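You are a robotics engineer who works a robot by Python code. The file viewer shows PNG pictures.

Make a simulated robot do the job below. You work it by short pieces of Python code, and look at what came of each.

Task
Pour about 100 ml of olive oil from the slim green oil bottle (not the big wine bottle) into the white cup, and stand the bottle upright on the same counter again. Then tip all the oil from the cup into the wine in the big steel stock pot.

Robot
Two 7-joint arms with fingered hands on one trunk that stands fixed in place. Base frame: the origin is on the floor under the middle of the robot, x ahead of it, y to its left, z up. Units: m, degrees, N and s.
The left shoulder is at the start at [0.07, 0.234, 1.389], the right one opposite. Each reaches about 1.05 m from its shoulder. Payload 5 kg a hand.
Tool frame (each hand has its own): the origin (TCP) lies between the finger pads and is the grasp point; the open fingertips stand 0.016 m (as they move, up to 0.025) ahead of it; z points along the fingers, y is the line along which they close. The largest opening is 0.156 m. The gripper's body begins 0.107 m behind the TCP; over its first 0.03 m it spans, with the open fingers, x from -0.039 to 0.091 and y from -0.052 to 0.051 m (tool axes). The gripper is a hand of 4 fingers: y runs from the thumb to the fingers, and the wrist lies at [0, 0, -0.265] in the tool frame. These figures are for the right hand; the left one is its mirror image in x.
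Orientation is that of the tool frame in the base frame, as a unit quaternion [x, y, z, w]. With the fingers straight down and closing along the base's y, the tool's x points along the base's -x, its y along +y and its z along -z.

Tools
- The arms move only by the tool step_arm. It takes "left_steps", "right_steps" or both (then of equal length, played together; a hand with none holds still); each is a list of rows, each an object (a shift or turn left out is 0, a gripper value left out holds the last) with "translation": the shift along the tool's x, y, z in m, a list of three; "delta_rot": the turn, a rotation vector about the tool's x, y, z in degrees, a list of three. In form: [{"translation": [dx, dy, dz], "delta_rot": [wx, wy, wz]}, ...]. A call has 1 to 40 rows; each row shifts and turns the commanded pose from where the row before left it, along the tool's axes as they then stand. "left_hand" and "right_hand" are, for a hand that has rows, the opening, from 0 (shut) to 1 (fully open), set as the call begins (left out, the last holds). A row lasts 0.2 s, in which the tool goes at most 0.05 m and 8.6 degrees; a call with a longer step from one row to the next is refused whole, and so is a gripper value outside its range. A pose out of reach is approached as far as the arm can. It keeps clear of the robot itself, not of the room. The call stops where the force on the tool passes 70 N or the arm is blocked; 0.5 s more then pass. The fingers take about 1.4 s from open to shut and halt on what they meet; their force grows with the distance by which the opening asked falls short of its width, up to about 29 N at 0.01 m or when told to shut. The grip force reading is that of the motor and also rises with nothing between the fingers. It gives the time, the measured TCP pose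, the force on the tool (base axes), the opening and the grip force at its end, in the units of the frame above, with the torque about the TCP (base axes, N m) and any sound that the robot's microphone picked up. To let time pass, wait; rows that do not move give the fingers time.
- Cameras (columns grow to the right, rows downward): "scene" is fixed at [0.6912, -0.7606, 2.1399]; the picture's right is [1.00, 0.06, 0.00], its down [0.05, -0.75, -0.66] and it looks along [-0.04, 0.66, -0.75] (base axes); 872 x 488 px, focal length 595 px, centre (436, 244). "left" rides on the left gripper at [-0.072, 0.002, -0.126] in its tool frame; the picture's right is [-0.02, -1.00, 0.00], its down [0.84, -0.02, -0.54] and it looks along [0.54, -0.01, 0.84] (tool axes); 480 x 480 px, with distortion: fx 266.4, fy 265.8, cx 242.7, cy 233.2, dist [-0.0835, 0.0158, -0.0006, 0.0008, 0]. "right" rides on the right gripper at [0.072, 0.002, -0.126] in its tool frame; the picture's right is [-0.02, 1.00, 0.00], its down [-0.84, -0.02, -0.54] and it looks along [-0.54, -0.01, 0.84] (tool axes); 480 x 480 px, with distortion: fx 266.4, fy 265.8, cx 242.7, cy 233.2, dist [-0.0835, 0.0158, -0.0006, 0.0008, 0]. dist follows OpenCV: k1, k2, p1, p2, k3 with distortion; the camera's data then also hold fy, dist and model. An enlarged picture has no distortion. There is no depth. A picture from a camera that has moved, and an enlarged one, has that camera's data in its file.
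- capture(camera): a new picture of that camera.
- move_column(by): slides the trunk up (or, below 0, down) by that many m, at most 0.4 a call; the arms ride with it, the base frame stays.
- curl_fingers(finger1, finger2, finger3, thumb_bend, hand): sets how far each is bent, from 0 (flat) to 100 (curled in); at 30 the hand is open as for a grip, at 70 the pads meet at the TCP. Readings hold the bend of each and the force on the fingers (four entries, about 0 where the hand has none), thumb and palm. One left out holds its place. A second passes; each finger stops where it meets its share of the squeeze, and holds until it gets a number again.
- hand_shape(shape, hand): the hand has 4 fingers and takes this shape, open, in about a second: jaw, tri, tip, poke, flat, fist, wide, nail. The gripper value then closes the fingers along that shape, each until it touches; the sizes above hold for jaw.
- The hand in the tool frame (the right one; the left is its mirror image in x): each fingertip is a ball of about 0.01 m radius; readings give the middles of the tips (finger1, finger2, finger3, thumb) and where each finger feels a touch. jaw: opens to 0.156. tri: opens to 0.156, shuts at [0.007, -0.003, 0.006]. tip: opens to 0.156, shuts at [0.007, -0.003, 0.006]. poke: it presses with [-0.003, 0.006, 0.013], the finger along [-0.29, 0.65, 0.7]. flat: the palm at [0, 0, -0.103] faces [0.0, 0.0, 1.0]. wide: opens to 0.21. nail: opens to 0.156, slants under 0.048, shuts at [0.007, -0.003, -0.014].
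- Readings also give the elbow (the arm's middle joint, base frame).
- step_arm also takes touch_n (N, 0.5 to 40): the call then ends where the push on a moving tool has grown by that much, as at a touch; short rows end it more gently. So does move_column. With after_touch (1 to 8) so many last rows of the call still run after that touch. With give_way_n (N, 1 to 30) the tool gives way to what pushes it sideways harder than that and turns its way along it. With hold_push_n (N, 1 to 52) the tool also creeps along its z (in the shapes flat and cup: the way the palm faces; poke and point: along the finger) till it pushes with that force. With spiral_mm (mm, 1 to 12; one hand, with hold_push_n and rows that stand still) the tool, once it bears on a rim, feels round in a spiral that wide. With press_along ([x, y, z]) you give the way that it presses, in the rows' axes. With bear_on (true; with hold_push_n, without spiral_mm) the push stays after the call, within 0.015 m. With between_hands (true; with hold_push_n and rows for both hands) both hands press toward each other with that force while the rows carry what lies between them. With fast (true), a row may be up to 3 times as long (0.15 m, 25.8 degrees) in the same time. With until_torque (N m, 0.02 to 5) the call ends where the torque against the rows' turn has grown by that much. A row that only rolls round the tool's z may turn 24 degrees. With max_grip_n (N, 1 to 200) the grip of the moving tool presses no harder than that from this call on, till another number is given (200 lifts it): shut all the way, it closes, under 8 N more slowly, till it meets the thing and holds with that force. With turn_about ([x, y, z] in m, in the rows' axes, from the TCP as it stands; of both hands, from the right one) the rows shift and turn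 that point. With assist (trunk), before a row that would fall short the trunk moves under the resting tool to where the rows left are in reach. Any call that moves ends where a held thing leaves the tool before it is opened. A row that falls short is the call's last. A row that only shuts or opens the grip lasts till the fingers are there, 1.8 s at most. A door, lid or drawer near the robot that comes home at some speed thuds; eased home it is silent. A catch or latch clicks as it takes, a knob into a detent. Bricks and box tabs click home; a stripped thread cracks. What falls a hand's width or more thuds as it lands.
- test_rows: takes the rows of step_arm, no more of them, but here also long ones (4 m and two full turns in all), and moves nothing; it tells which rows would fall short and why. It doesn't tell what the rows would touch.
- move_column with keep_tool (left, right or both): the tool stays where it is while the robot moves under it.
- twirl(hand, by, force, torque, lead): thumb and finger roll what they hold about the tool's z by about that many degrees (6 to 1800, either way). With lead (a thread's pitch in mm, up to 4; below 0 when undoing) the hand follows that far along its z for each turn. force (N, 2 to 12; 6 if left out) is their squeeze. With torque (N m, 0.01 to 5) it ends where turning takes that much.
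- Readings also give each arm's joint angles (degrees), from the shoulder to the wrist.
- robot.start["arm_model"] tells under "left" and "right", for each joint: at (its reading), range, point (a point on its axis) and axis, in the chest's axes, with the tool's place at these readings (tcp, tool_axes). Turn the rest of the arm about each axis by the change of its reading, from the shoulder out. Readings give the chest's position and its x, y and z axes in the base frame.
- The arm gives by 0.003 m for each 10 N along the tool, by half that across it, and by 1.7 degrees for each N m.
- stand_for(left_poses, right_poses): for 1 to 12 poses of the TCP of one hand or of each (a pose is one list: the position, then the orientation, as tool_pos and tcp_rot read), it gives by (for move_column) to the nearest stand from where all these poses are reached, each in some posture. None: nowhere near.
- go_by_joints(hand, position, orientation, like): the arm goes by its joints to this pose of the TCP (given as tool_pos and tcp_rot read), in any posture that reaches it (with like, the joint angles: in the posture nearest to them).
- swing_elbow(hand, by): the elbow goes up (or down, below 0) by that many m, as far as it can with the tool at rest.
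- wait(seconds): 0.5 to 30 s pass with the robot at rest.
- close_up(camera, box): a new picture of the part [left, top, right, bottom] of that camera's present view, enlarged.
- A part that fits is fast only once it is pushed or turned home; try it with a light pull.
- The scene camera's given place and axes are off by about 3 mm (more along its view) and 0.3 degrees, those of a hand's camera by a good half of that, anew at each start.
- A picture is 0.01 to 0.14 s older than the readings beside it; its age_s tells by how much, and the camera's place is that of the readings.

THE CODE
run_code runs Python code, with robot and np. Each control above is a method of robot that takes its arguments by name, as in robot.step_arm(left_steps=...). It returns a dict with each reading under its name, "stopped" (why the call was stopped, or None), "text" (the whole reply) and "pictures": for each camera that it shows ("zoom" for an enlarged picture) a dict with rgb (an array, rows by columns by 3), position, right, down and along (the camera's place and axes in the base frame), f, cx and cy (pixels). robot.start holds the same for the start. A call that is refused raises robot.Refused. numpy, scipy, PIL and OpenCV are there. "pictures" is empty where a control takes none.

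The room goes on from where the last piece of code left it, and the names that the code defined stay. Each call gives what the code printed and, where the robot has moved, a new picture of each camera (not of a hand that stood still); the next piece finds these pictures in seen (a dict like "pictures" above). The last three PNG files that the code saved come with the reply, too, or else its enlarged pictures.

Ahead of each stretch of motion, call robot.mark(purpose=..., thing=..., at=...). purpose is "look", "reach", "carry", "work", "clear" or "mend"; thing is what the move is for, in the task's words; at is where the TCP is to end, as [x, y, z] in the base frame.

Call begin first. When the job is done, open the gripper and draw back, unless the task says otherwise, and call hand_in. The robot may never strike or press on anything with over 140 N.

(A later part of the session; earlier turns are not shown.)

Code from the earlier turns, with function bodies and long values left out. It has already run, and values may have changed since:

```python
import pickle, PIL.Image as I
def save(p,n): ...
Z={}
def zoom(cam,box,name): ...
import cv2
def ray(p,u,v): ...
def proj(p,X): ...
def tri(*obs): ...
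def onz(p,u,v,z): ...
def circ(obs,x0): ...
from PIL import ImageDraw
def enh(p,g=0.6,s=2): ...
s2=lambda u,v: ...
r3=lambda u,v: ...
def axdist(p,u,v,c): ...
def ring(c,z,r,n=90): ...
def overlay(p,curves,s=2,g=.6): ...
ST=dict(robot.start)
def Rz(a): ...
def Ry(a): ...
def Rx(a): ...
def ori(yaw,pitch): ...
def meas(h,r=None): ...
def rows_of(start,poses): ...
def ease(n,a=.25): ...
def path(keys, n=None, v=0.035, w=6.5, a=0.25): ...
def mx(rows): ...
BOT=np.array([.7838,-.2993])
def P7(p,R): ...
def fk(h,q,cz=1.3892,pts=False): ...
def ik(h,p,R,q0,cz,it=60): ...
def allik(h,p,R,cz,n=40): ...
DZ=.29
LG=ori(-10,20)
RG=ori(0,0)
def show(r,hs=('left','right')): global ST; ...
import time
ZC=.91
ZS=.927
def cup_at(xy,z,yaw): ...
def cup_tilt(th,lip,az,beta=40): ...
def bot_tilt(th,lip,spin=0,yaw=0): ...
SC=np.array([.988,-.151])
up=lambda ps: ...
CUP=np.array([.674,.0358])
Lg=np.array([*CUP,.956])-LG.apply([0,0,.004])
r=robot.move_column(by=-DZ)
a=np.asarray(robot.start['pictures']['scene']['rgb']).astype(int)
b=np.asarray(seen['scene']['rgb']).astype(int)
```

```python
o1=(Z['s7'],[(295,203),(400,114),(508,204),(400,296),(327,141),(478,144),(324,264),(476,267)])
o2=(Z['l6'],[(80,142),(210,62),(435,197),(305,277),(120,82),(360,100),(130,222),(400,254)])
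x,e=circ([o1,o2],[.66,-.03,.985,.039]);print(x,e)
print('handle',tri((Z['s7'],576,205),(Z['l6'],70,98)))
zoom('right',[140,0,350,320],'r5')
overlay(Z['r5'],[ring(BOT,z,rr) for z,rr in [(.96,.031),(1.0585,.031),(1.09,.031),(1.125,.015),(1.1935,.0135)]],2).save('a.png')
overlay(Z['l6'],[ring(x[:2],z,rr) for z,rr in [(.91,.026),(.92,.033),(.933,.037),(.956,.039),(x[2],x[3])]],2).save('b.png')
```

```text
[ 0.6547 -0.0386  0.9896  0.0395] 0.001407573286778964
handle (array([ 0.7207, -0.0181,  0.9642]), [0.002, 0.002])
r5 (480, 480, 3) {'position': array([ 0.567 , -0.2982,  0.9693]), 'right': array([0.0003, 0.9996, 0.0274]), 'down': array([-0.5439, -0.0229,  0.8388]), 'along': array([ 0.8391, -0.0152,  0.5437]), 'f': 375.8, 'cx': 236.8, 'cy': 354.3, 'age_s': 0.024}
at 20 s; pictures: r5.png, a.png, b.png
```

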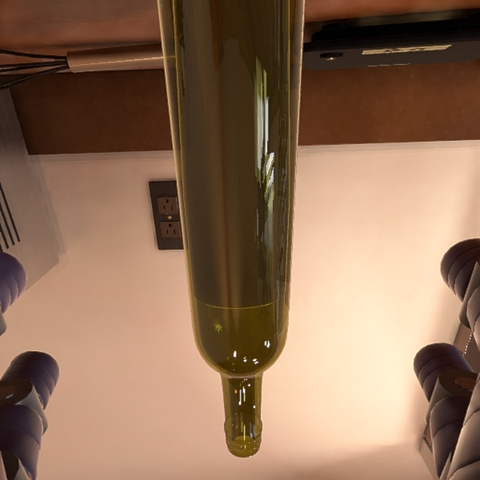

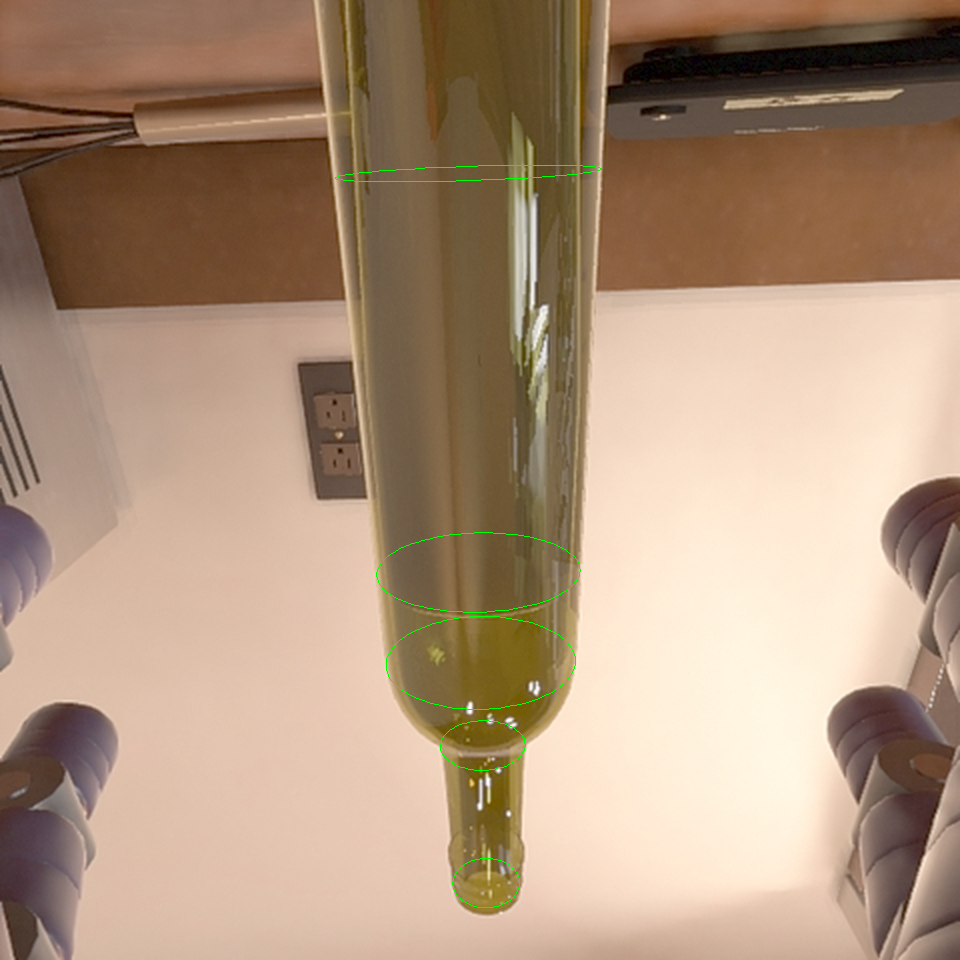

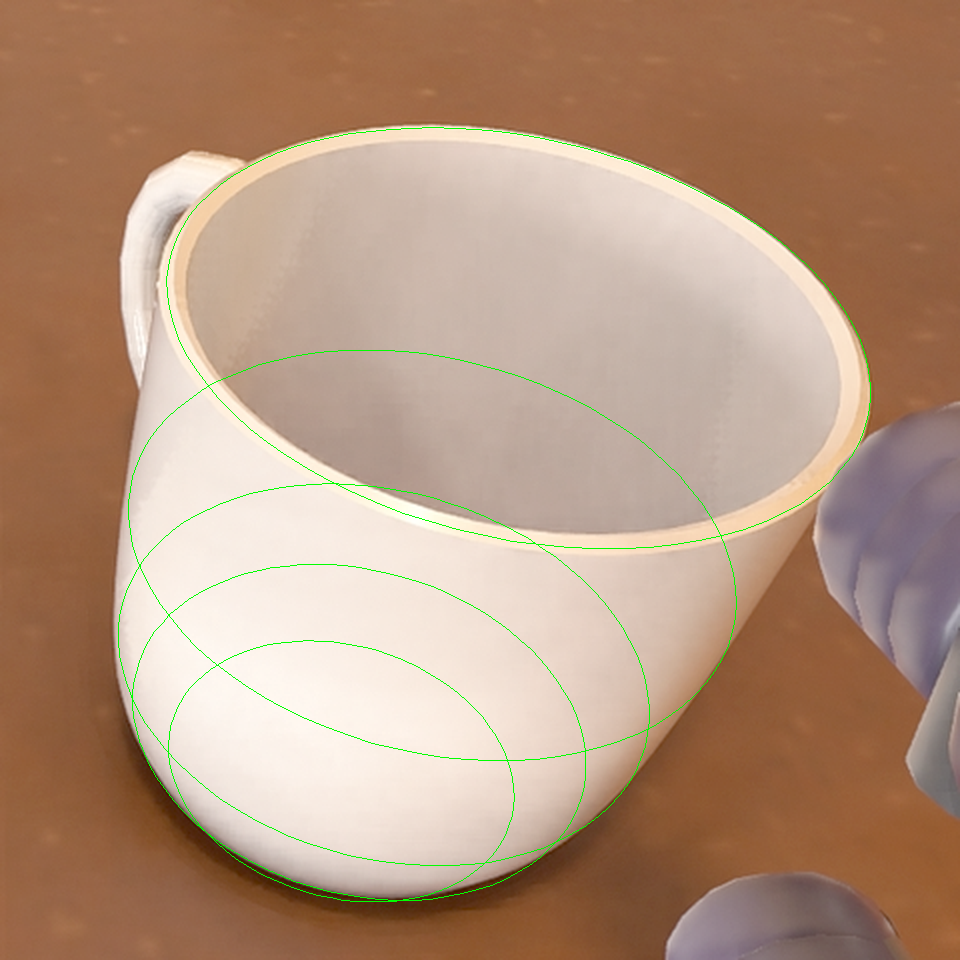

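```python
CUP=np.array([.6547,-.0386]);CUPH=.078
Lg=np.array([*CUP,.958])-LG.apply([0,0,.005]);cup_in_tool=LG.inv().apply(np.array([*CUP,ZC])-Lg)
cur=meas('left')
ps=path([cur,(Lg+LG.apply([-.006,.022,-.078]),LG),(Lg+LG.apply([-.002,.002,-.04]),LG),(Lg,LG)],v=.022)
tips=np.array(ST['left_fingertips'])
print('clear',[round(min(np.linalg.norm((p+R.apply(tips))[:,:2]-CUP,axis=1))-.05,3) for p,R in ps])
rows=rows_of(cur,ps);print(mx(rows));t=robot.test_rows(left_steps=rows)['text'];print(t)
if t.startswith('every'):
    robot.mark(purpose='reach',thing='white cup',at=[float(x) for x in Lg])
    r=robot.step_arm(left_steps=rows);show(r);print(Lg)
```

```text
clear [np.float64(0.018), np.float64(0.027), np.float64(0.036), np.float64(0.043), np.float64(0.043), np.float64(0.041), np.float64(0.038), np.float64(0.037), np.float64(0.038)]
(9, np.float64(0.0204), np.float64(0.02))
every row is in reach
left fingertips at the last pose, as now bent (base frame): [[0.678, 0.048, 0.979], [0.663, 0.05, 0.937], [0.632, -0.123, 0.937], [0.647, -0.126, 0.979]]
t 22.1 stopped None chest [-0.0002, -0.0001, 1.0977] {}
  left [0.6489, -0.0372, 0.9598] z [ 0.924 -0.167 -0.345] F [-0.8, -0.3, 0.0] T [0.03, -0.02, -0.04] w 0.1561 g 0.0 q [103.0, 36.6, -99.3, 123.9, -153.1, 74.4, 1.8] el [0.3659, 0.4165, 1.1613]
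  right [0.6944, -0.2993, 1.0395] z [ 1.     0.003 -0.001] F [0.0, 0.2, 0.2] T [-0.01, 0.02, 0.03] w 0.1557 g 0.1 q [-29.1, 96.4, 9.1, 130.2, -27.6, -47.0, 26.7] el [0.121, -0.5801, 1.1187]
[ 0.6501 -0.0378  0.9597]
at 22 s; pictures: scene, right, left
```

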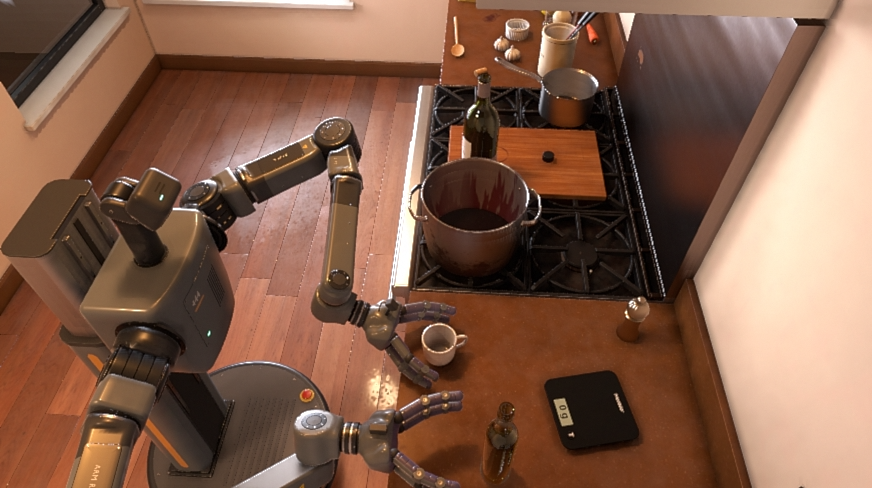

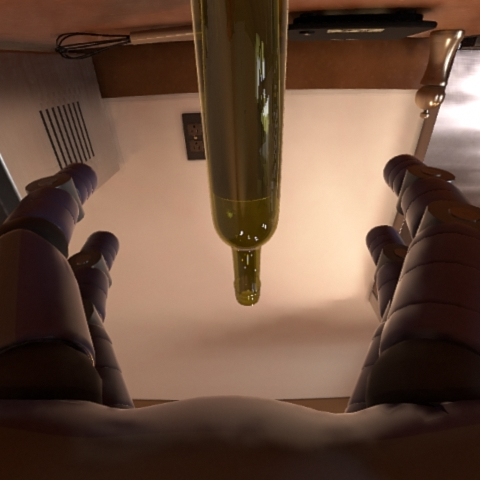

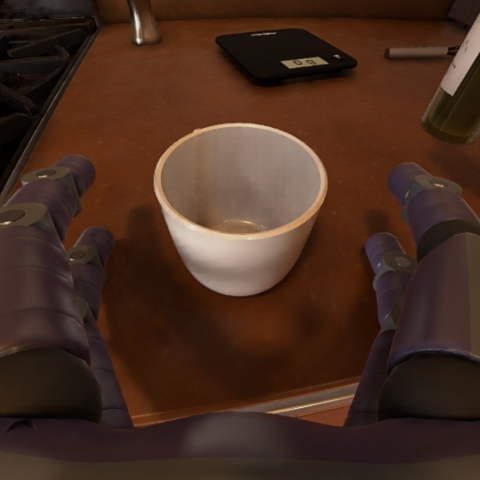

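```python
Z0={'translation':[0,0,0],'delta_rot':[0,0,0]}
robot.mark(purpose='reach',thing='white cup',at=[float(x) for x in Lg])
r=robot.step_arm(left_steps=[Z0],left_hand=0.0,max_grip_n=20);show(r,['left']);print(r['text'])
```

```text
t 26.4 stopped None chest [-0.0002, -0.0001, 1.0977] {}
  left [0.649, -0.0369, 0.9593] z [ 0.924 -0.167 -0.345] F [-0.3, 0.3, 0.1] T [0.02, -0.01, -0.01] w 0.0659 g 19.6 q [103.0, 36.7, -99.3, 123.9, -153.1, 74.2, 1.8] el [0.3636, 0.4194, 1.163]
clock: 26.4
left_tool_pos: [0.649, -0.0369, 0.9593]
left_tcp_rot: [0.073, 0.817, -0.051, 0.57]
left_wrist_force: [-0.3, 0.3, 0.1]
left_mean force: [0.02, -0.02, 0.05]
left_wrist_torque: [0.02, -0.01, -0.01]
left_width: 0.0659
left_gripper_force: 19.6
left_shape: jaw
left_bend: [53.0, 54.0, 54.0, 53.0]
left_finger forces: [15.9, 18.4, 16.8, 0.1, 17.3, 0.0]
left_fingertips: [[-0.0222, 0.0428, 0.0057], [0.0213, 0.0408, 0.0057], [0.0216, -0.0412, 0.0056], [-0.0225, -0.044, 0.0062]]
left_touch: [[-0.0205, 0.0372, 0.0034], [0.0203, 0.0349, 0.0055], [0.0206, -0.0359, 0.0051], [-0.0217, -0.037, 0.0053]]
left_joint angles: [103.0, 36.7, -99.3, 123.9, -153.1, 74.2, 1.8]
left_elbow: [0.3636, 0.4194, 1.163]
right_tool_pos: [0.6944, -0.2993, 1.0394]
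right_tcp_rot: [0.002, 0.708, 0.002, 0.707]
right_wrist_force: [-0.7, 0.5, 0.8]
right_mean force: [-0.07, 0.05, 0.06]
right_wrist_torque: [0.0, 0.02, 0.01]
right_width: 0.1557
right_gripper_force: 0.0
right_shape: jaw
right_bend: [30.0, 30.0, 30.0, 30.0]
right_finger forces: [0.0, 0.0, 0.0, 0.0, 0.0, 0.0]
right_fingertips: [[0.0218, 0.0868, 0.0064], [-0.0229, 0.0866, 0.0062], [-0.0225, -0.0865, 0.0059], [0.0221, -0.0875, 0.0056]]
right_joint angles: [-29.1, 96.4, 9.0, 130.2, -27.7, -47.0, 26.7]
right_elbow: [0.121, -0.5801, 1.1187]
left joints allow a turn about the tool's z of: [220.0, -190.0]
trunk travel left (down, up): [-0.485, 0.455]
chest position: [-0.0002, -0.0001, 1.0977]
chest axes: [[1.0, 0.0, -0.0002], [0.0, 1.0, 0.0001], [0.0002, -0.0001, 1.0]]
at 26 s; pictures: scene, left
```

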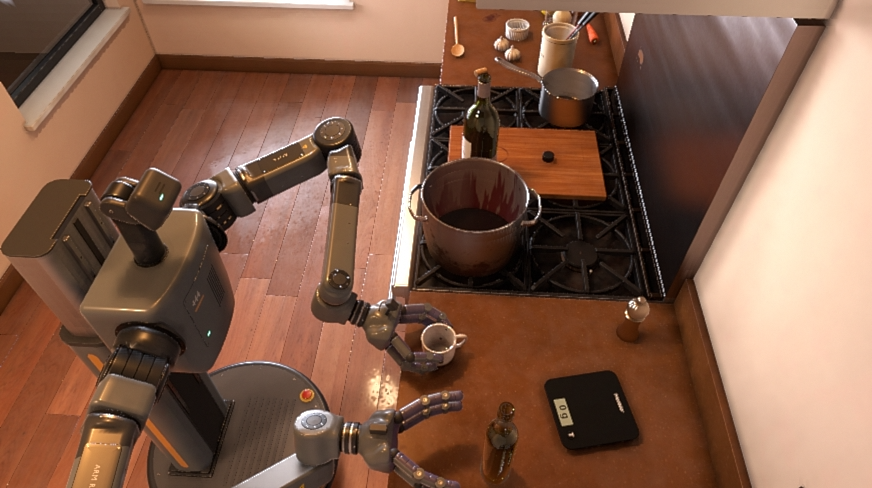

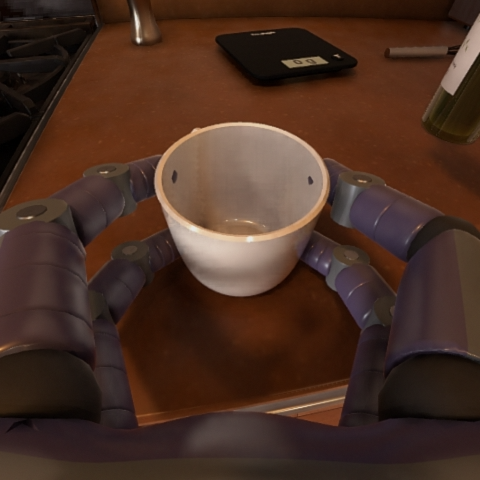

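```python
cur=meas('left');cup_in_tool=cur[1].inv().apply(np.array([*CUP,ZC])-cur[0]);print(cup_in_tool)
ps=path([cur,cup_at(CUP+[.025,-.006],.945,-11),cup_at((.83,-.09),.975,-18),cup_at(SC-[.02,-.008],.955,-23.5),cup_at(SC,ZS+.009,-24)],v=.03)
rows=rows_of(cur,ps);print(mx(rows));t=robot.test_rows(left_steps=rows)['text'];print(t)
if t.startswith('every'):
    robot.mark(purpose='carry',thing='white cup',at=[float(x) for x in cup_at(SC,ZS,-24)[0]])
    r=robot.step_arm(left_steps=rows);show(r,['left']);print(ps[-1][0])
```

```text
[ 0.0442 -0.0007  0.0226]
(17, np.float64(0.0295), np.float64(1.38))
every row is in reach
left fingertips at the last pose, as now bent (base frame): [[1.013, -0.113, 1.006], [0.999, -0.108, 0.965], [0.965, -0.184, 0.965], [0.978, -0.191, 1.006]]
t 30.1 stopped None chest [0.0004, -0.0006, 1.0984] {}
  left [0.9848, -0.147, 0.9876] z [ 0.862 -0.376 -0.339] F [-0.2, 1.1, -1.6] T [-0.01, -0.06, -0.01] w 0.0658 g 20.2 q [92.4, 1.9, -94.5, 36.1, -112.6, 21.6, -60.6] el [0.4216, 0.2116, 1.111]
[ 0.9827 -0.1479  0.9853]
at 30 s; pictures: scene, right, left
```

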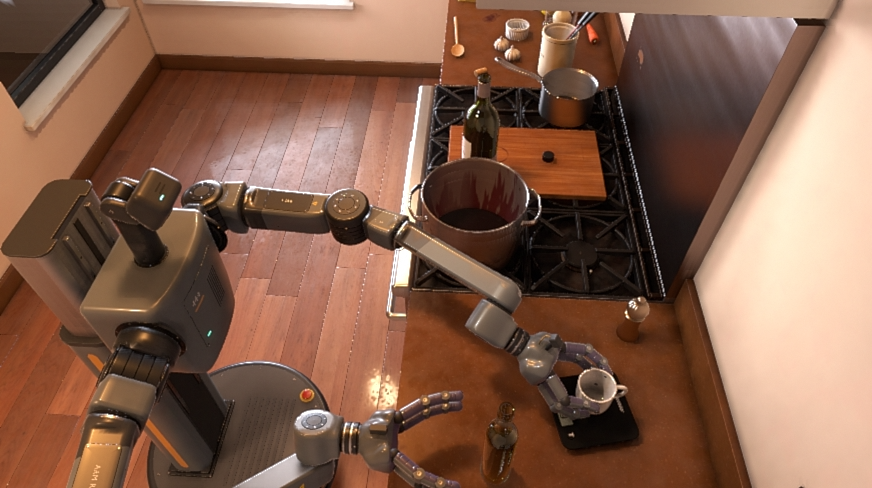

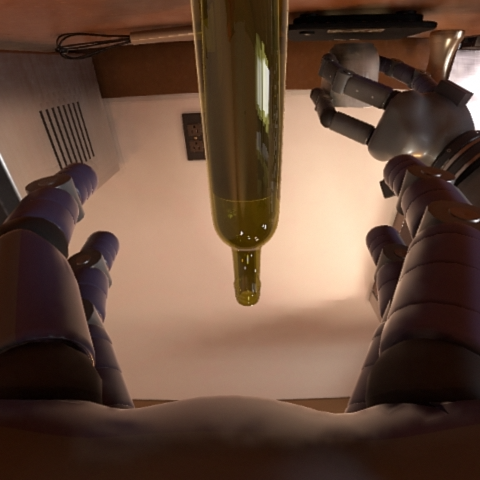

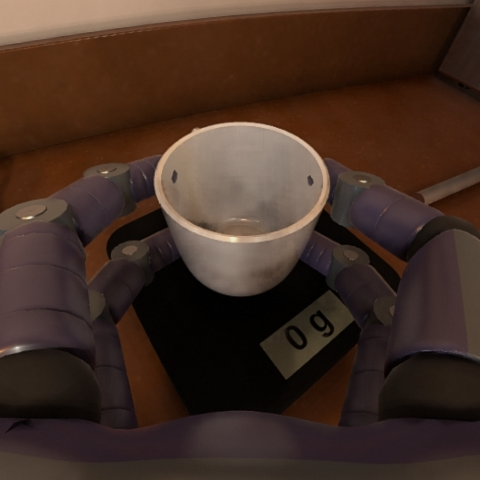

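```python
cur=meas('left')
ps=[(cur[0]+[0,0,-d],cur[1]) for d in (.003,.006,.008,.0095,.011,.012,.013,.014,.015,.016)]
robot.mark(purpose='carry',thing='white cup',at=[float(x) for x in cur[0]-[0,0,.011]])
r=robot.step_arm(left_steps=rows_of(cur,ps),touch_n=2.0);show(r,['left'])
```

```text
t 31.9 stopped stopped in row 6 (left hand): the force on the tool changed by as much as was asked; the commanded pose now lies on the row's line, as far along as the tool got chest [0.0003, -0.0006, 1.0984] {}
  left [0.9845, -0.1459, 0.9761] z [ 0.863 -0.376 -0.337] F [-1.2, -0.1, -0.9] T [0.01, 0.0, 0.02] w 0.0658 g 20.3 q [91.9, 1.9, -95.0, 36.3, -113.7, 21.1, -59.4] el [0.4228, 0.2133, 1.1085]
at 32 s; pictures: scene, left
```

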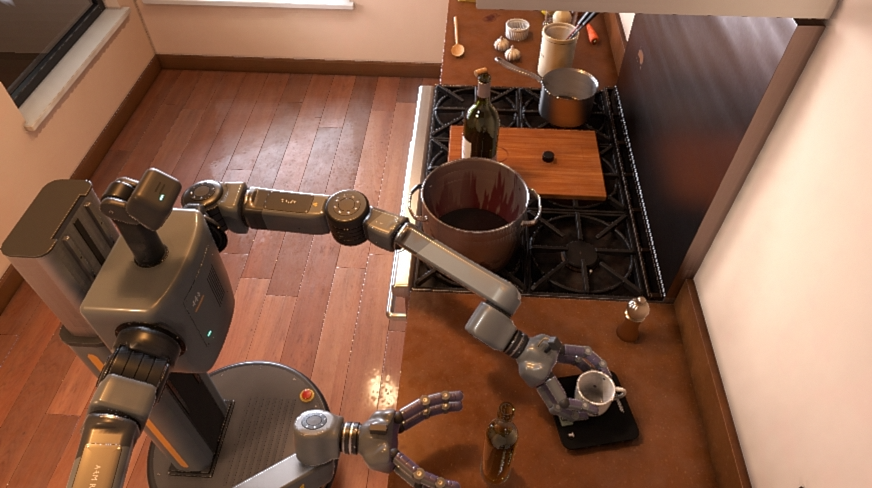

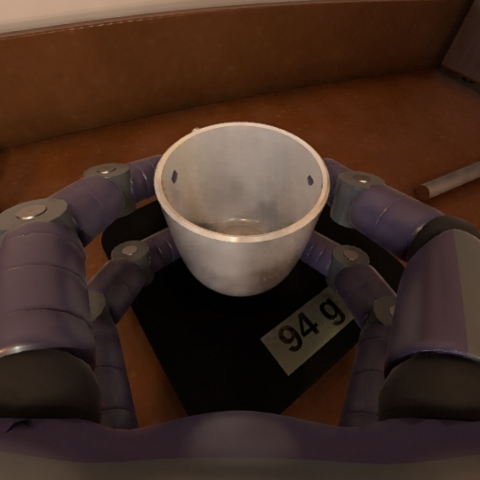

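```python
Lon=meas('left')
Lw=(Lon[0]-Lon[1].apply([0,0,.11]),Lon[1])
robot.mark(purpose='clear',thing='white cup',at=[float(x) for x in Lw[0]])
r=robot.step_arm(left_steps=[Z0],left_hand=0.74);show(r,['left'])
if r['left_width']>.1:
    Rg=np.array([BOT[0]-.003,BOT[1]-.0003,1.03])
    cl,cr=meas('left'),meas('right')
    l=rows_of(cl,path([cl,Lw],n=7));rr=rows_of(cr,path([cr,(Rg,RG)],n=7));print(mx(l),mx(rr))
    robot.mark(purpose='reach',thing='slim green oil bottle',at=[float(x) for x in Rg])
    r=robot.step_arm(left_steps=l,right_steps=rr,right_hand=0.75);show(r)
```

```text
t 33.5 stopped None chest [0.0002, -0.0006, 1.0984] {}
  left [0.9847, -0.1462, 0.9759] z [ 0.863 -0.378 -0.337] F [0.0, 1.0, 0.2] T [0.02, -0.03, 0.04] w 0.1129 g 0.1 q [91.9, 1.8, -95.0, 36.1, -113.8, 20.9, -59.3] el [0.4192, 0.2103, 1.1051]
(7, np.float64(0.019), np.float64(0.02)) (7, np.float64(0.0149), np.float64(0.07))
t 35.4 stopped None chest [0.0003, -0.0006, 1.0984] {}
  left [0.8899, -0.1044, 1.0148] z [ 0.863 -0.378 -0.334] F [-0.1, 0.1, -0.4] T [0.01, -0.03, 0.01] w 0.1129 g 0.1 q [99.6, 21.4, -96.0, 73.5, -133.3, 33.8, -32.7] el [0.4076, 0.3309, 1.1527]
  right [0.7818, -0.3011, 1.0301] z [1.    0.003 0.003] F [0.1, -0.2, -0.8] T [0.02, -0.02, 0.01] w 0.1161 g 0.0 q [-43.3, 116.9, 19.8, 114.8, -26.8, -47.3, 45.5] el [0.2096, -0.5422, 1.1997]
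at 35 s; pictures: scene, right, left
```

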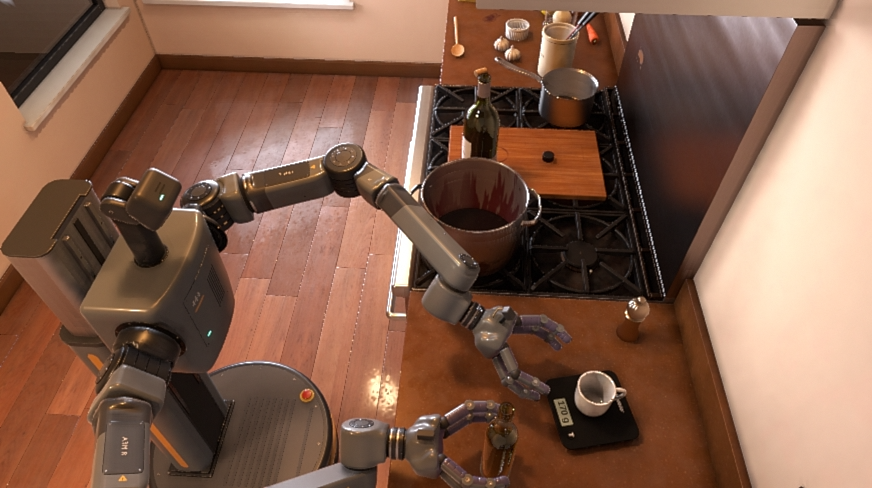

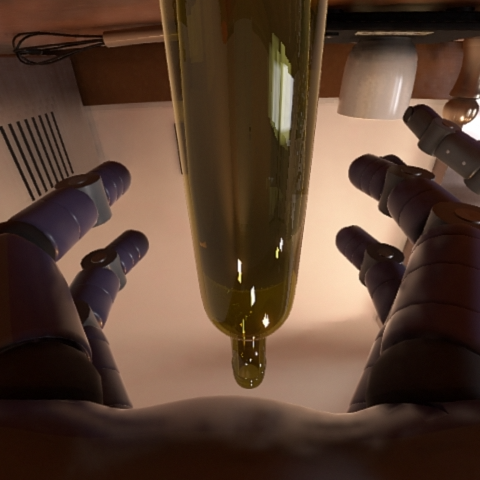

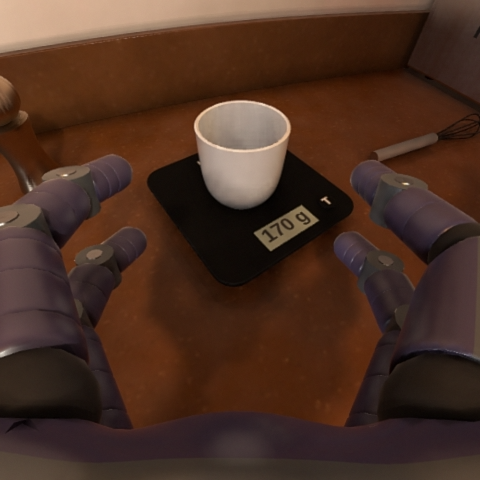

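```python
from PIL import ImageFont
import PIL;print(PIL.__version__)
p=zoom('left',[246,188,326,268],'d0')
pc=zoom('left',[180,80,310,220],'c0');ps_=zoom('scene',[560,360,640,440],'c1')
for nm in ['Lato-Bold.ttf','Carlito-Bold.ttf','DejaVuSans-Bold.ttf','LiberationSans-Bold.ttf','OpenSans-Bold.ttf','NotoSans-Bold.ttf']:
    try: ImageFont.truetype(nm,40);print('have',nm)
    except Exception as e: print('no',nm)
```

```text
12.3.0
d0 (480, 480, 3) {'position': array([ 0.804 , -0.0657,  1.1265]), 'right': array([-0.3938, -0.919 ,  0.0193]), 'down': array([-0.7347,  0.3021, -0.6074]), 'along': array([ 0.5524, -0.2533, -0.7942]), 'f': 1578.2, 'cx': -18.8, 'cy': 271.0, 'age_s': 0.033}
c0 (480, 480, 3) {'position': array([ 0.804 , -0.0657,  1.1265]), 'right': array([-0.3938, -0.919 ,  0.0193]), 'down': array([-0.7347,  0.3021, -0.6074]), 'along': array([ 0.5524, -0.2533, -0.7942]), 'f': 880.1, 'cx': 232.4, 'cy': 523.5, 'age_s': 0.033}
c1 (488, 872, 3) {'position': array([ 0.6912, -0.7606,  2.1399]), 'right': array([0.9981, 0.0611, 0.    ]), 'down': array([ 0.046 , -0.7518, -0.6578]), 'along': array([-0.0402,  0.6565, -0.7532]), 'f': 3631.2, 'cx': -564.4, 'cy': -707.6, 'age_s': 0.028}
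no Lato-Bold.ttf
no Carlito-Bold.ttf
no DejaVuSans-Bold.ttf
no LiberationSans-Bold.ttf
no OpenSans-Bold.ttf
no NotoSans-Bold.ttf
at 35 s; pictures: d0.png, c0.png, c1.png
```

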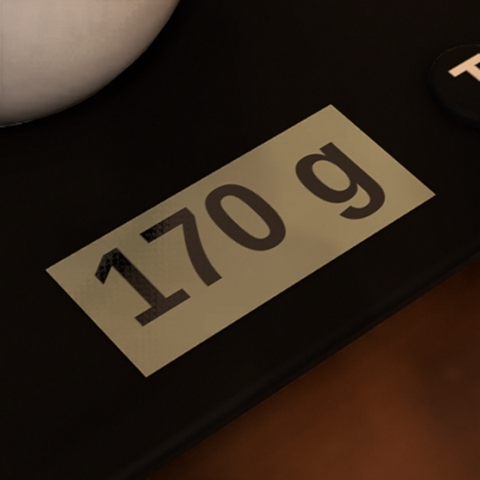

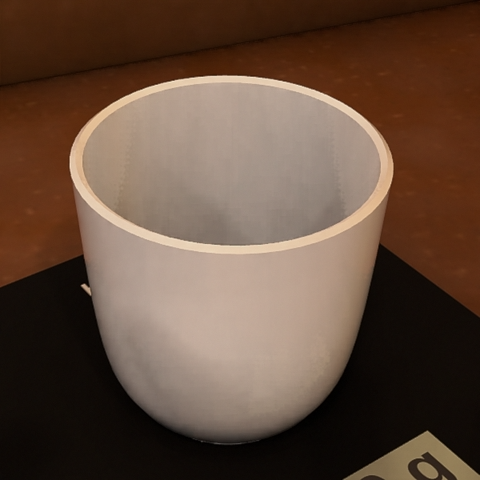

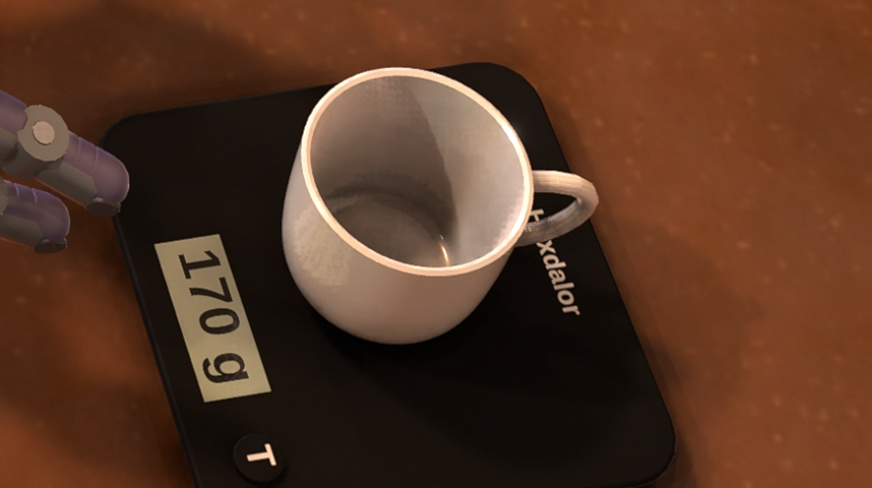

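```python
x,e=circ([(Z['c0'],[(69,160),(230,75),(394,165),(230,254),(120,99),(340,100),(120,228),(345,226)]),(Z['c1'],[(301,150),(395,68),(534,195),(445,276),(325,98),(485,103),(350,243),(510,251)])],[.99,-.15,1.,.04]);print(x,e)
CS=x.copy()
DBOX=[246,188,326,268]
quad0=np.float32([[46,269],[331,104],[435,195],[146,377]])
def rect(rgb):
    g=np.asarray(rgb).astype('float32').mean(2)
    H=cv2.getPerspectiveTransform(quad0,np.float32([[0,0],[300,0],[300,120],[0,120]]))
    return cv2.warpPerspective(g,H,(300,120))
def norm(m):
    ys,xs=np.nonzero(m>.5);m=m[ys.min():ys.max()+1,xs.min():xs.max()+1].astype('float32')
    m=cv2.resize(m,(24,36),interpolation=cv2.INTER_AREA);m=cv2.GaussianBlur(m,(0,0),1.2);m=m-m.mean();return m/np.linalg.norm(m)
TP=[]
f=ImageFont.load_default(100)
for d in range(10):
    for sw in (2,3,4):
        im=I.new('L',(140,160));ImageDraw.Draw(im).text((20,10),str(d),font=f,fill=255,stroke_width=sw);TP.append((d,norm(np.asarray(im)/255.)))
    for ft in (cv2.FONT_HERSHEY_SIMPLEX,cv2.FONT_HERSHEY_DUPLEX):
        im=np.zeros((160,140),'uint8');cv2.putText(im,str(d),(20,120),ft,3.5,255,12);TP.append((d,norm(im/255.)))
def glyphs(rgb):
    g=rect(rgb);bg=cv2.GaussianBlur(cv2.dilate(g,np.ones((25,25))),(0,0),5);m=(g<.66*bg).astype('uint8');m[:6]=0;m[-6:]=0;m[:,:8]=0;m[:,-8:]=0
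    n,lab,st,_=cv2.connectedComponentsWithStats(m)
    cs=sorted([i for i in range(1,n) if st[i,3]>45 and st[i,4]>400 and st[i,0]<195],key=lambda i:st[i,0])
    return g,[norm((lab==i).astype('float32')) for i in cs],[st[i] for i in cs]
def ocr(rgb):
    g,gl,st=glyphs(rgb);S=[]
    for m in gl:
        s=np.full(10,-1.)
        for d,t in TP: s[d]=max(s[d],float((m*t).sum()))
        S.append(s)
    return (int(''.join(str(int(s.argmax())) for s in S)) if S else None),S,g
v,S,g=ocr(Z['d0']['rgb']);print(v,np.round(S,2),glyphs(Z['d0']['rgb'])[2])
gl=glyphs(Z['d0']['rgb'])[1]
for d,m in zip((1,7,0),gl):TP.append((d,m))
sheet=np.hstack([t for d,t in TP]);sheet=(255*(sheet-sheet.min())/np.ptp(sheet)).astype('uint8')
im=I.new('L',(sheet.shape[1],170));im.paste(I.fromarray(sheet),(0,0));im.paste(I.fromarray(np.clip(g*1.8,0,255).astype('uint8')),(0,45));im.save('ocr.png')
t0=time.time();q=robot.close_up(camera='left',box=DBOX);t1=time.time();print(ocr(q['pictures']['zoom']['rgb'])[0],t1-t0,time.time()-t1,q.keys())
```

```text
[ 0.991  -0.1499  1.0087  0.0395] 0.0035590025688528454
270 [[-0.27  0.05  0.52  0.21  0.06  0.06 -0.16  0.29 -0.1  -0.11]
 [-0.15  0.02  0.49  0.21 -0.06 -0.05 -0.17  0.95 -0.02  0.04]
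 [ 0.99  0.25  0.19  0.56 -0.06  0.54  0.78 -0.18  0.67  0.78]] [array([  27,   15,   47,   69, 1491], dtype=int32), array([  81,   14,   47,   70, 1337], dtype=int32), array([ 136,   14,   48,   71, 2015], dtype=int32)]
170 0.7550275325775146 0.010909795761108398 dict_keys(['stopped', 'text', '5.92 times; it has an f, cx and cy of its own', 'pictures'])
at 35 s; pictures: ocr.png
```

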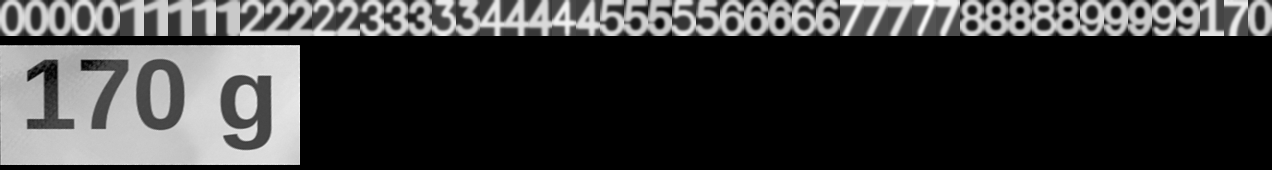

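```python
robot.mark(purpose='reach',thing='slim green oil bottle',at=[float(x) for x in Rg])
r=robot.step_arm(right_steps=[Z0],right_hand=0.0,max_grip_n=200);show(r,['right'])
for k in r:
    if k.startswith('right') and any(s in k for s in('finger','touch','mean','allow')):print(k,r[k])
```

```text
t 38.9 stopped None chest [0.0004, -0.0005, 1.0985] {}
  right [0.7823, -0.301, 1.0304] z [ 1.    -0.001  0.003] F [1.7, -0.3, 0.2] T [-0.01, -0.05, -0.07] w 0.0524 g 29.1 q [-43.3, 117.0, 19.9, 114.8, -26.7, -47.3, 45.5] el [0.2077, -0.5431, 1.2002]
right_mean force [0.13, -0.01, 0.07]
right_finger forces [24.5, 24.2, 26.0, 0.1, 25.5, 0.0]
right_fingertips [[0.0224, 0.0403, 0.0044], [-0.0215, 0.0401, 0.0048], [-0.0219, -0.0309, 0.0063], [0.0223, -0.0326, 0.0055]]
right_touch [[0.0216, 0.0351, 0.0017], [-0.0217, 0.0347, 0.0031], [-0.0227, -0.0264, 0.005], [0.0216, -0.026, 0.0049]]
right joints allow a turn about the tool's z of [140.0, -250.0]
at 39 s; pictures: scene, right
```

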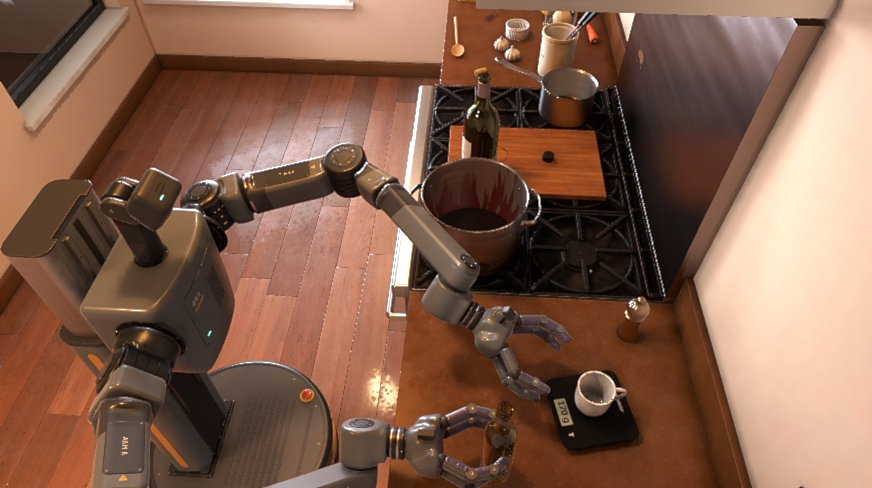

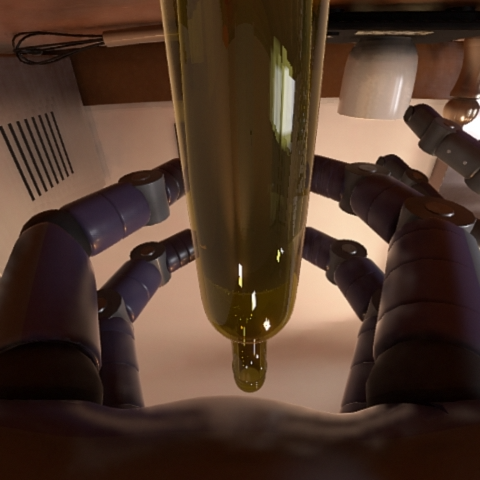

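```python
zoom('right',[210,320,290,400],'m1');zoom('scene',[470,380,550,460],'m2')
Rgr=meas('right')
c=Rgr[0]+Rgr[1].apply([0,.0042,0])
cur_=[ring(c,1.1935,.0134),ring(c,1.09,.031)]
a=overlay(Z['m1'],cur_,1,.5);b=overlay(Z['m2'],cur_,1).crop((200,0,680,480));d=overlay(seen['right'],[ring(c,z,.031) for z in (.97,1.0,1.03,1.06,1.09)],1,.5)
im=I.new('RGB',(1440,480));im.paste(a,(0,0));im.paste(b,(480,0));im.paste(d,(960,0));im.save('cp.png');print(c)
```

```text
m1 (480, 480, 3) {'position': array([ 0.6558, -0.2989,  0.9601]), 'right': array([-0.0009,  0.9998,  0.0207]), 'down': array([-0.5464, -0.0178,  0.8373]), 'along': array([ 0.8375, -0.0105,  0.5463]), 'f': 1494.2, 'cx': 197.9, 'cy': -492.7, 'age_s': 0.053}
m2 (488, 872, 3) {'position': array([ 0.6912, -0.7606,  2.1399]), 'right': array([0.9981, 0.0611, 0.    ]), 'down': array([ 0.046 , -0.7518, -0.6578]), 'along': array([-0.0402,  0.6565, -0.7532]), 'f': 3631.2, 'cx': -15.4, 'cy': -829.6, 'age_s': 0.027}
[ 0.7823 -0.2968  1.0304]
at 39 s; pictures: m1.png, m2.png, cp.png
```

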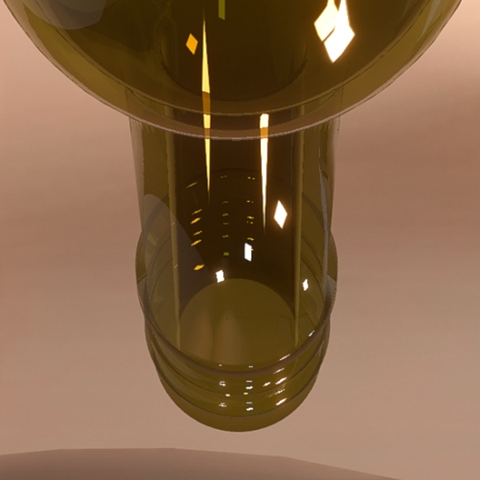

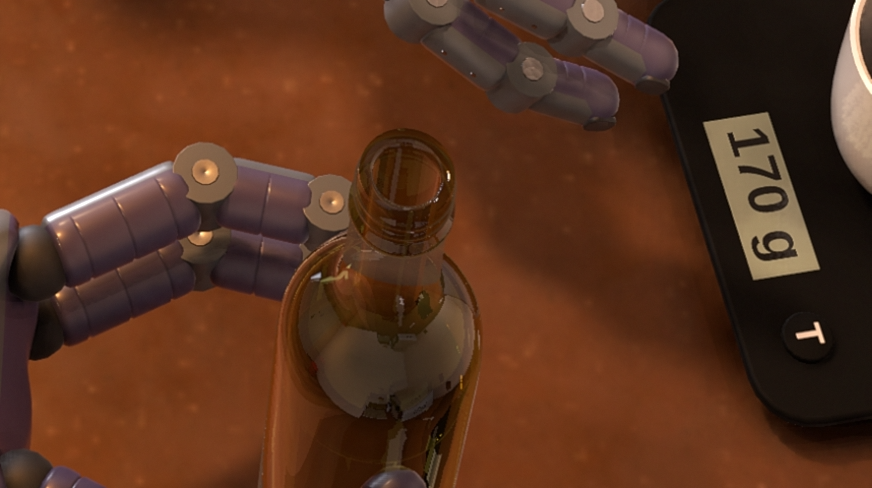

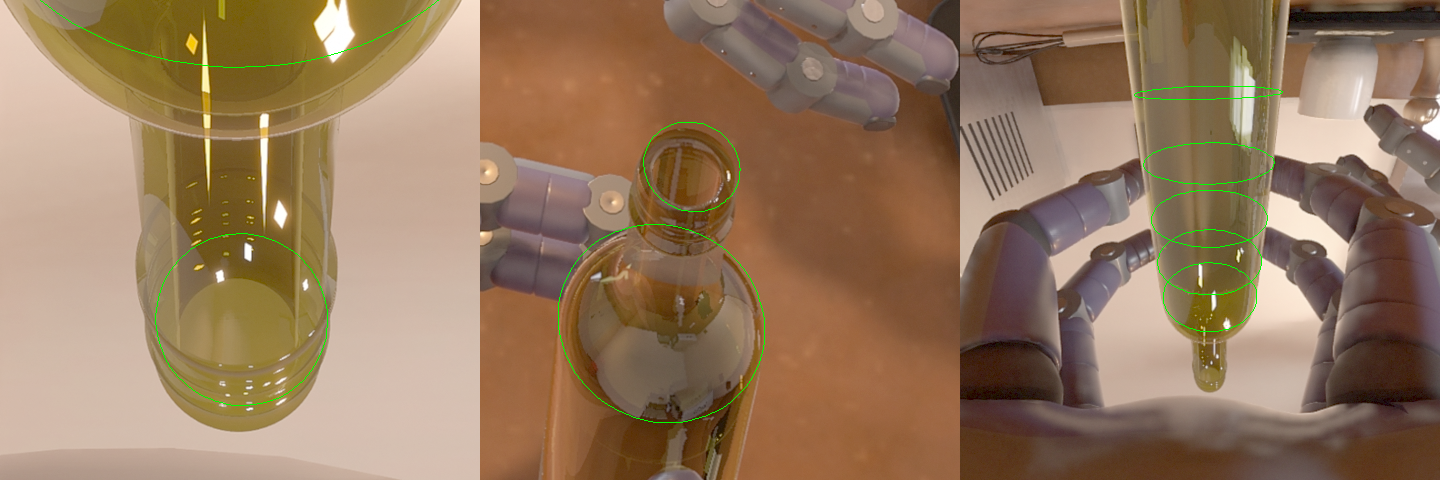

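```python
mouth_t=Rgr[1].inv().apply(np.array([.780,-.298,1.1955])-Rgr[0]);base_t=Rgr[1].inv().apply(np.array([.7805,-.2975,ZC])-Rgr[0]);print(mouth_t,base_t)
def bot_tilt(th,lip,spin=0):
    T=Rx(-th);R=T*Rz(spin)*Rgr[1]
    return np.array(lip)-T.apply([0,.012,0])-R.apply(mouth_t),R
def bstate(r=None):
    p,R=meas('right',r);m=p+R.apply(mouth_t);b=p+R.apply(base_t);a=(m-b)/np.linalg.norm(m-b);th=np.degrees(np.arccos(a[2]))
    return th,m+Rx(-th).apply([0,.012,0]),b
LIP=np.array([.990,-.162])
cur=meas('right')
keys=[cur,(cur[0]+[.006,0,.03],Rx(-2)*cur[1]),bot_tilt(33,(.89,-.228,1.215),7),bot_tilt(58,(.972,-.174,1.14),13),bot_tilt(73,(*LIP,1.072),15)]
ps=path(keys,v=.022,w=4.0,a=.3)
for p,R in ps:
    b=p+R.apply(base_t);m=p+R.apply(mouth_t);th=np.degrees(np.arccos((m-b)[2]/np.linalg.norm(m-b)));print(round(th),m.round(3),b.round(3),round(b[2]-.031*np.sin(np.radians(th)),3))
rows=rows_of(cur,ps);print(mx(rows))
t=robot.test_rows(right_steps=rows_of(cur,ps+[bot_tilt(82,(*LIP,1.035),15),bot_tilt(95,(*LIP,1.03),15)]))['text'];print(t)
if t.startswith('every'):
    robot.mark(purpose='carry',thing='slim green oil bottle',at=[float(x) for x in ps[-1][0]])
    r=robot.step_arm(right_steps=rows);show(r,['right']);print(bstate(),ps[-1][0],r['right_fingertips'],r.get('right_touch'))
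```

```text
[-0.1651  0.0023 -0.0018] [ 0.1204  0.004  -0.0021]
0 [ 0.78  -0.298  1.198] [ 0.781 -0.298  0.912] 0.912
0 [ 0.781 -0.297  1.205] [ 0.782 -0.298  0.92 ] 0.92
1 [ 0.783 -0.295  1.217] [ 0.784 -0.3    0.932] 0.931
2 [ 0.786 -0.292  1.226] [ 0.787 -0.302  0.94 ] 0.939
4 [ 0.792 -0.288  1.23 ] [ 0.792 -0.307  0.945] 0.943
6 [ 0.801 -0.283  1.234] [ 0.801 -0.315  0.95 ] 0.947
10 [ 0.812 -0.277  1.236] [ 0.812 -0.326  0.955] 0.95
14 [ 0.826 -0.271  1.237] [ 0.825 -0.339  0.96 ] 0.953
18 [ 0.84  -0.265  1.237] [ 0.839 -0.353  0.965] 0.955
22 [ 0.855 -0.258  1.234] [ 0.854 -0.367  0.97 ] 0.958
27 [ 0.87  -0.251  1.23 ] [ 0.869 -0.379  0.975] 0.961
31 [ 0.883 -0.243  1.225] [ 0.883 -0.389  0.979] 0.964
35 [ 0.896 -0.234  1.219] [ 0.896 -0.396  0.984] 0.966
38 [ 0.909 -0.225  1.211] [ 0.91  -0.402  0.987] 0.968
42 [ 0.923 -0.215  1.202] [ 0.924 -0.406  0.99 ] 0.969
46 [ 0.937 -0.205  1.191] [ 0.938 -0.41   0.992] 0.97
49 [ 0.95  -0.197  1.179] [ 0.951 -0.414  0.994] 0.97
53 [ 0.962 -0.188  1.167] [ 0.962 -0.417  0.996] 0.971
57 [ 0.97  -0.182  1.153] [ 0.971 -0.421  0.998] 0.972
61 [ 0.977 -0.176  1.14 ] [ 0.977 -0.425  1.   ] 0.973
64 [ 0.982 -0.172  1.125] [ 0.982 -0.429  1.   ] 0.972
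67 [ 0.985 -0.169  1.112] [ 0.986 -0.432  1.   ] 0.972
70 [ 0.988 -0.167  1.1  ] [ 0.988 -0.435  1.   ] 0.971
71 [ 0.989 -0.166  1.091] [ 0.99  -0.437  1.   ] 0.97
72 [ 0.99  -0.166  1.085] [ 0.99  -0.438  0.999] 0.97
73 [ 0.99  -0.166  1.083] [ 0.99  -0.438  0.999] 0.97
(26, np.float64(0.0158), np.float64(4.52))
every row is in reach
right fingertips at the last pose, as now bent (base frame): [[0.986, -0.349, 1.02], [0.985, -0.305, 1.016], [1.005, -0.299, 1.085], [1.005, -0.343, 1.089]]
t 45.2 stopped None chest [0.0009, -0.0008, 1.0984] {}
  right [0.991, -0.3216, 1.0365] z [ 0.966  0.077 -0.247] F [-0.7, 0.1, -5.7] T [0.12, -0.01, -0.02] w 0.0519 g 29.2 q [-56.3, 147.3, 23.9, 62.8, -50.5, -6.6, 26.8] el [0.3362, -0.4117, 1.2446]
(np.float64(72.74229412093733), array([ 0.9884, -0.1596,  1.0715]), array([ 0.9881, -0.4358,  0.9982])) [ 0.993  -0.3241  1.0374] [[0.021, 0.0408, 0.0052], [-0.0215, 0.0401, 0.0048], [-0.0221, -0.0311, 0.0065], [0.0222, -0.031, 0.0047]] [[0.022, 0.0352, 0.0033], [-0.0219, 0.0346, 0.003], [-0.0218, -0.025, 0.0055], [0.0215, -0.0253, 0.0053]]
at 45 s; pictures: scene, right
```

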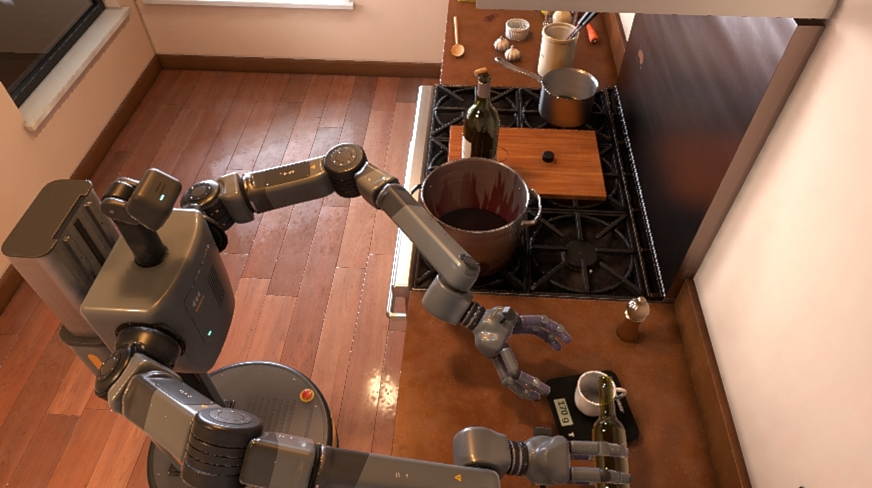

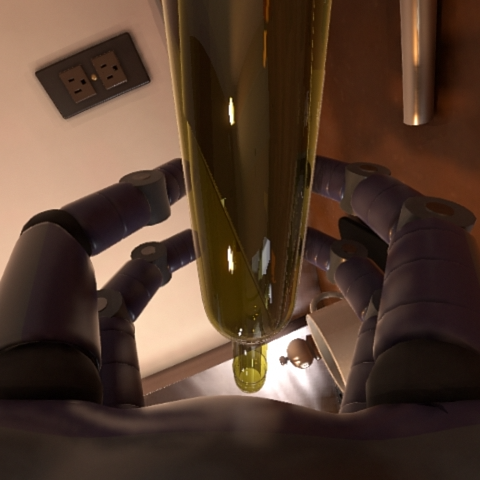

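```python
r_=robot.capture(camera='left');pl=r_['pictures']['left']
zoom('left',[180,0,360,180],'p1');zoom('scene',[565,360,645,440],'p2')
th,lip,b=bstate();p,R=meas('right');m=p+R.apply(mouth_t);ax=(m-b)/np.linalg.norm(m-b);u=np.cross(ax,[1,0,0]);u/=np.linalg.norm(u);v=np.cross(ax,u)
tt=np.linspace(0,2*np.pi,40);mr=m+.0134*(np.outer(np.cos(tt),u)+np.outer(np.sin(tt),v))
cv_=[mr,np.array([lip,[lip[0],lip[1],1.006]]),ring((.990,-.150),1.006,.0395)]
a=overlay(Z['p1'],cv_,2);bb=overlay(Z['p2'],cv_,2).crop((400,0,1360,960))
im=I.new('RGB',(1920,960));im.paste(a,(0,0));im.paste(bb,(960,0));im.save('cp.png');save(pl,'pl.png')
print(ocr(robot.close_up(camera='left',box=DBOX)['pictures']['zoom']['rgb'])[0])
```

```text
p1 (480, 480, 3) {'position': array([ 0.8047, -0.0643,  1.1248]), 'right': array([-0.3942, -0.9188,  0.0197]), 'down': array([-0.7362,  0.3028, -0.6053]), 'along': array([ 0.5503, -0.2532, -0.7957]), 'f': 645.7, 'cx': 168.5, 'cy': 609.5, 'age_s': 0.036}
p2 (488, 872, 3) {'position': array([ 0.6912, -0.7606,  2.1399]), 'right': array([0.9981, 0.0611, 0.    ]), 'down': array([ 0.046 , -0.7518, -0.6578]), 'along': array([-0.0402,  0.6565, -0.7532]), 'f': 3631.2, 'cx': -594.9, 'cy': -707.6, 'age_s': 0.031}
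170
at 45 s; pictures: p2.png, cp.png, pl.png
```

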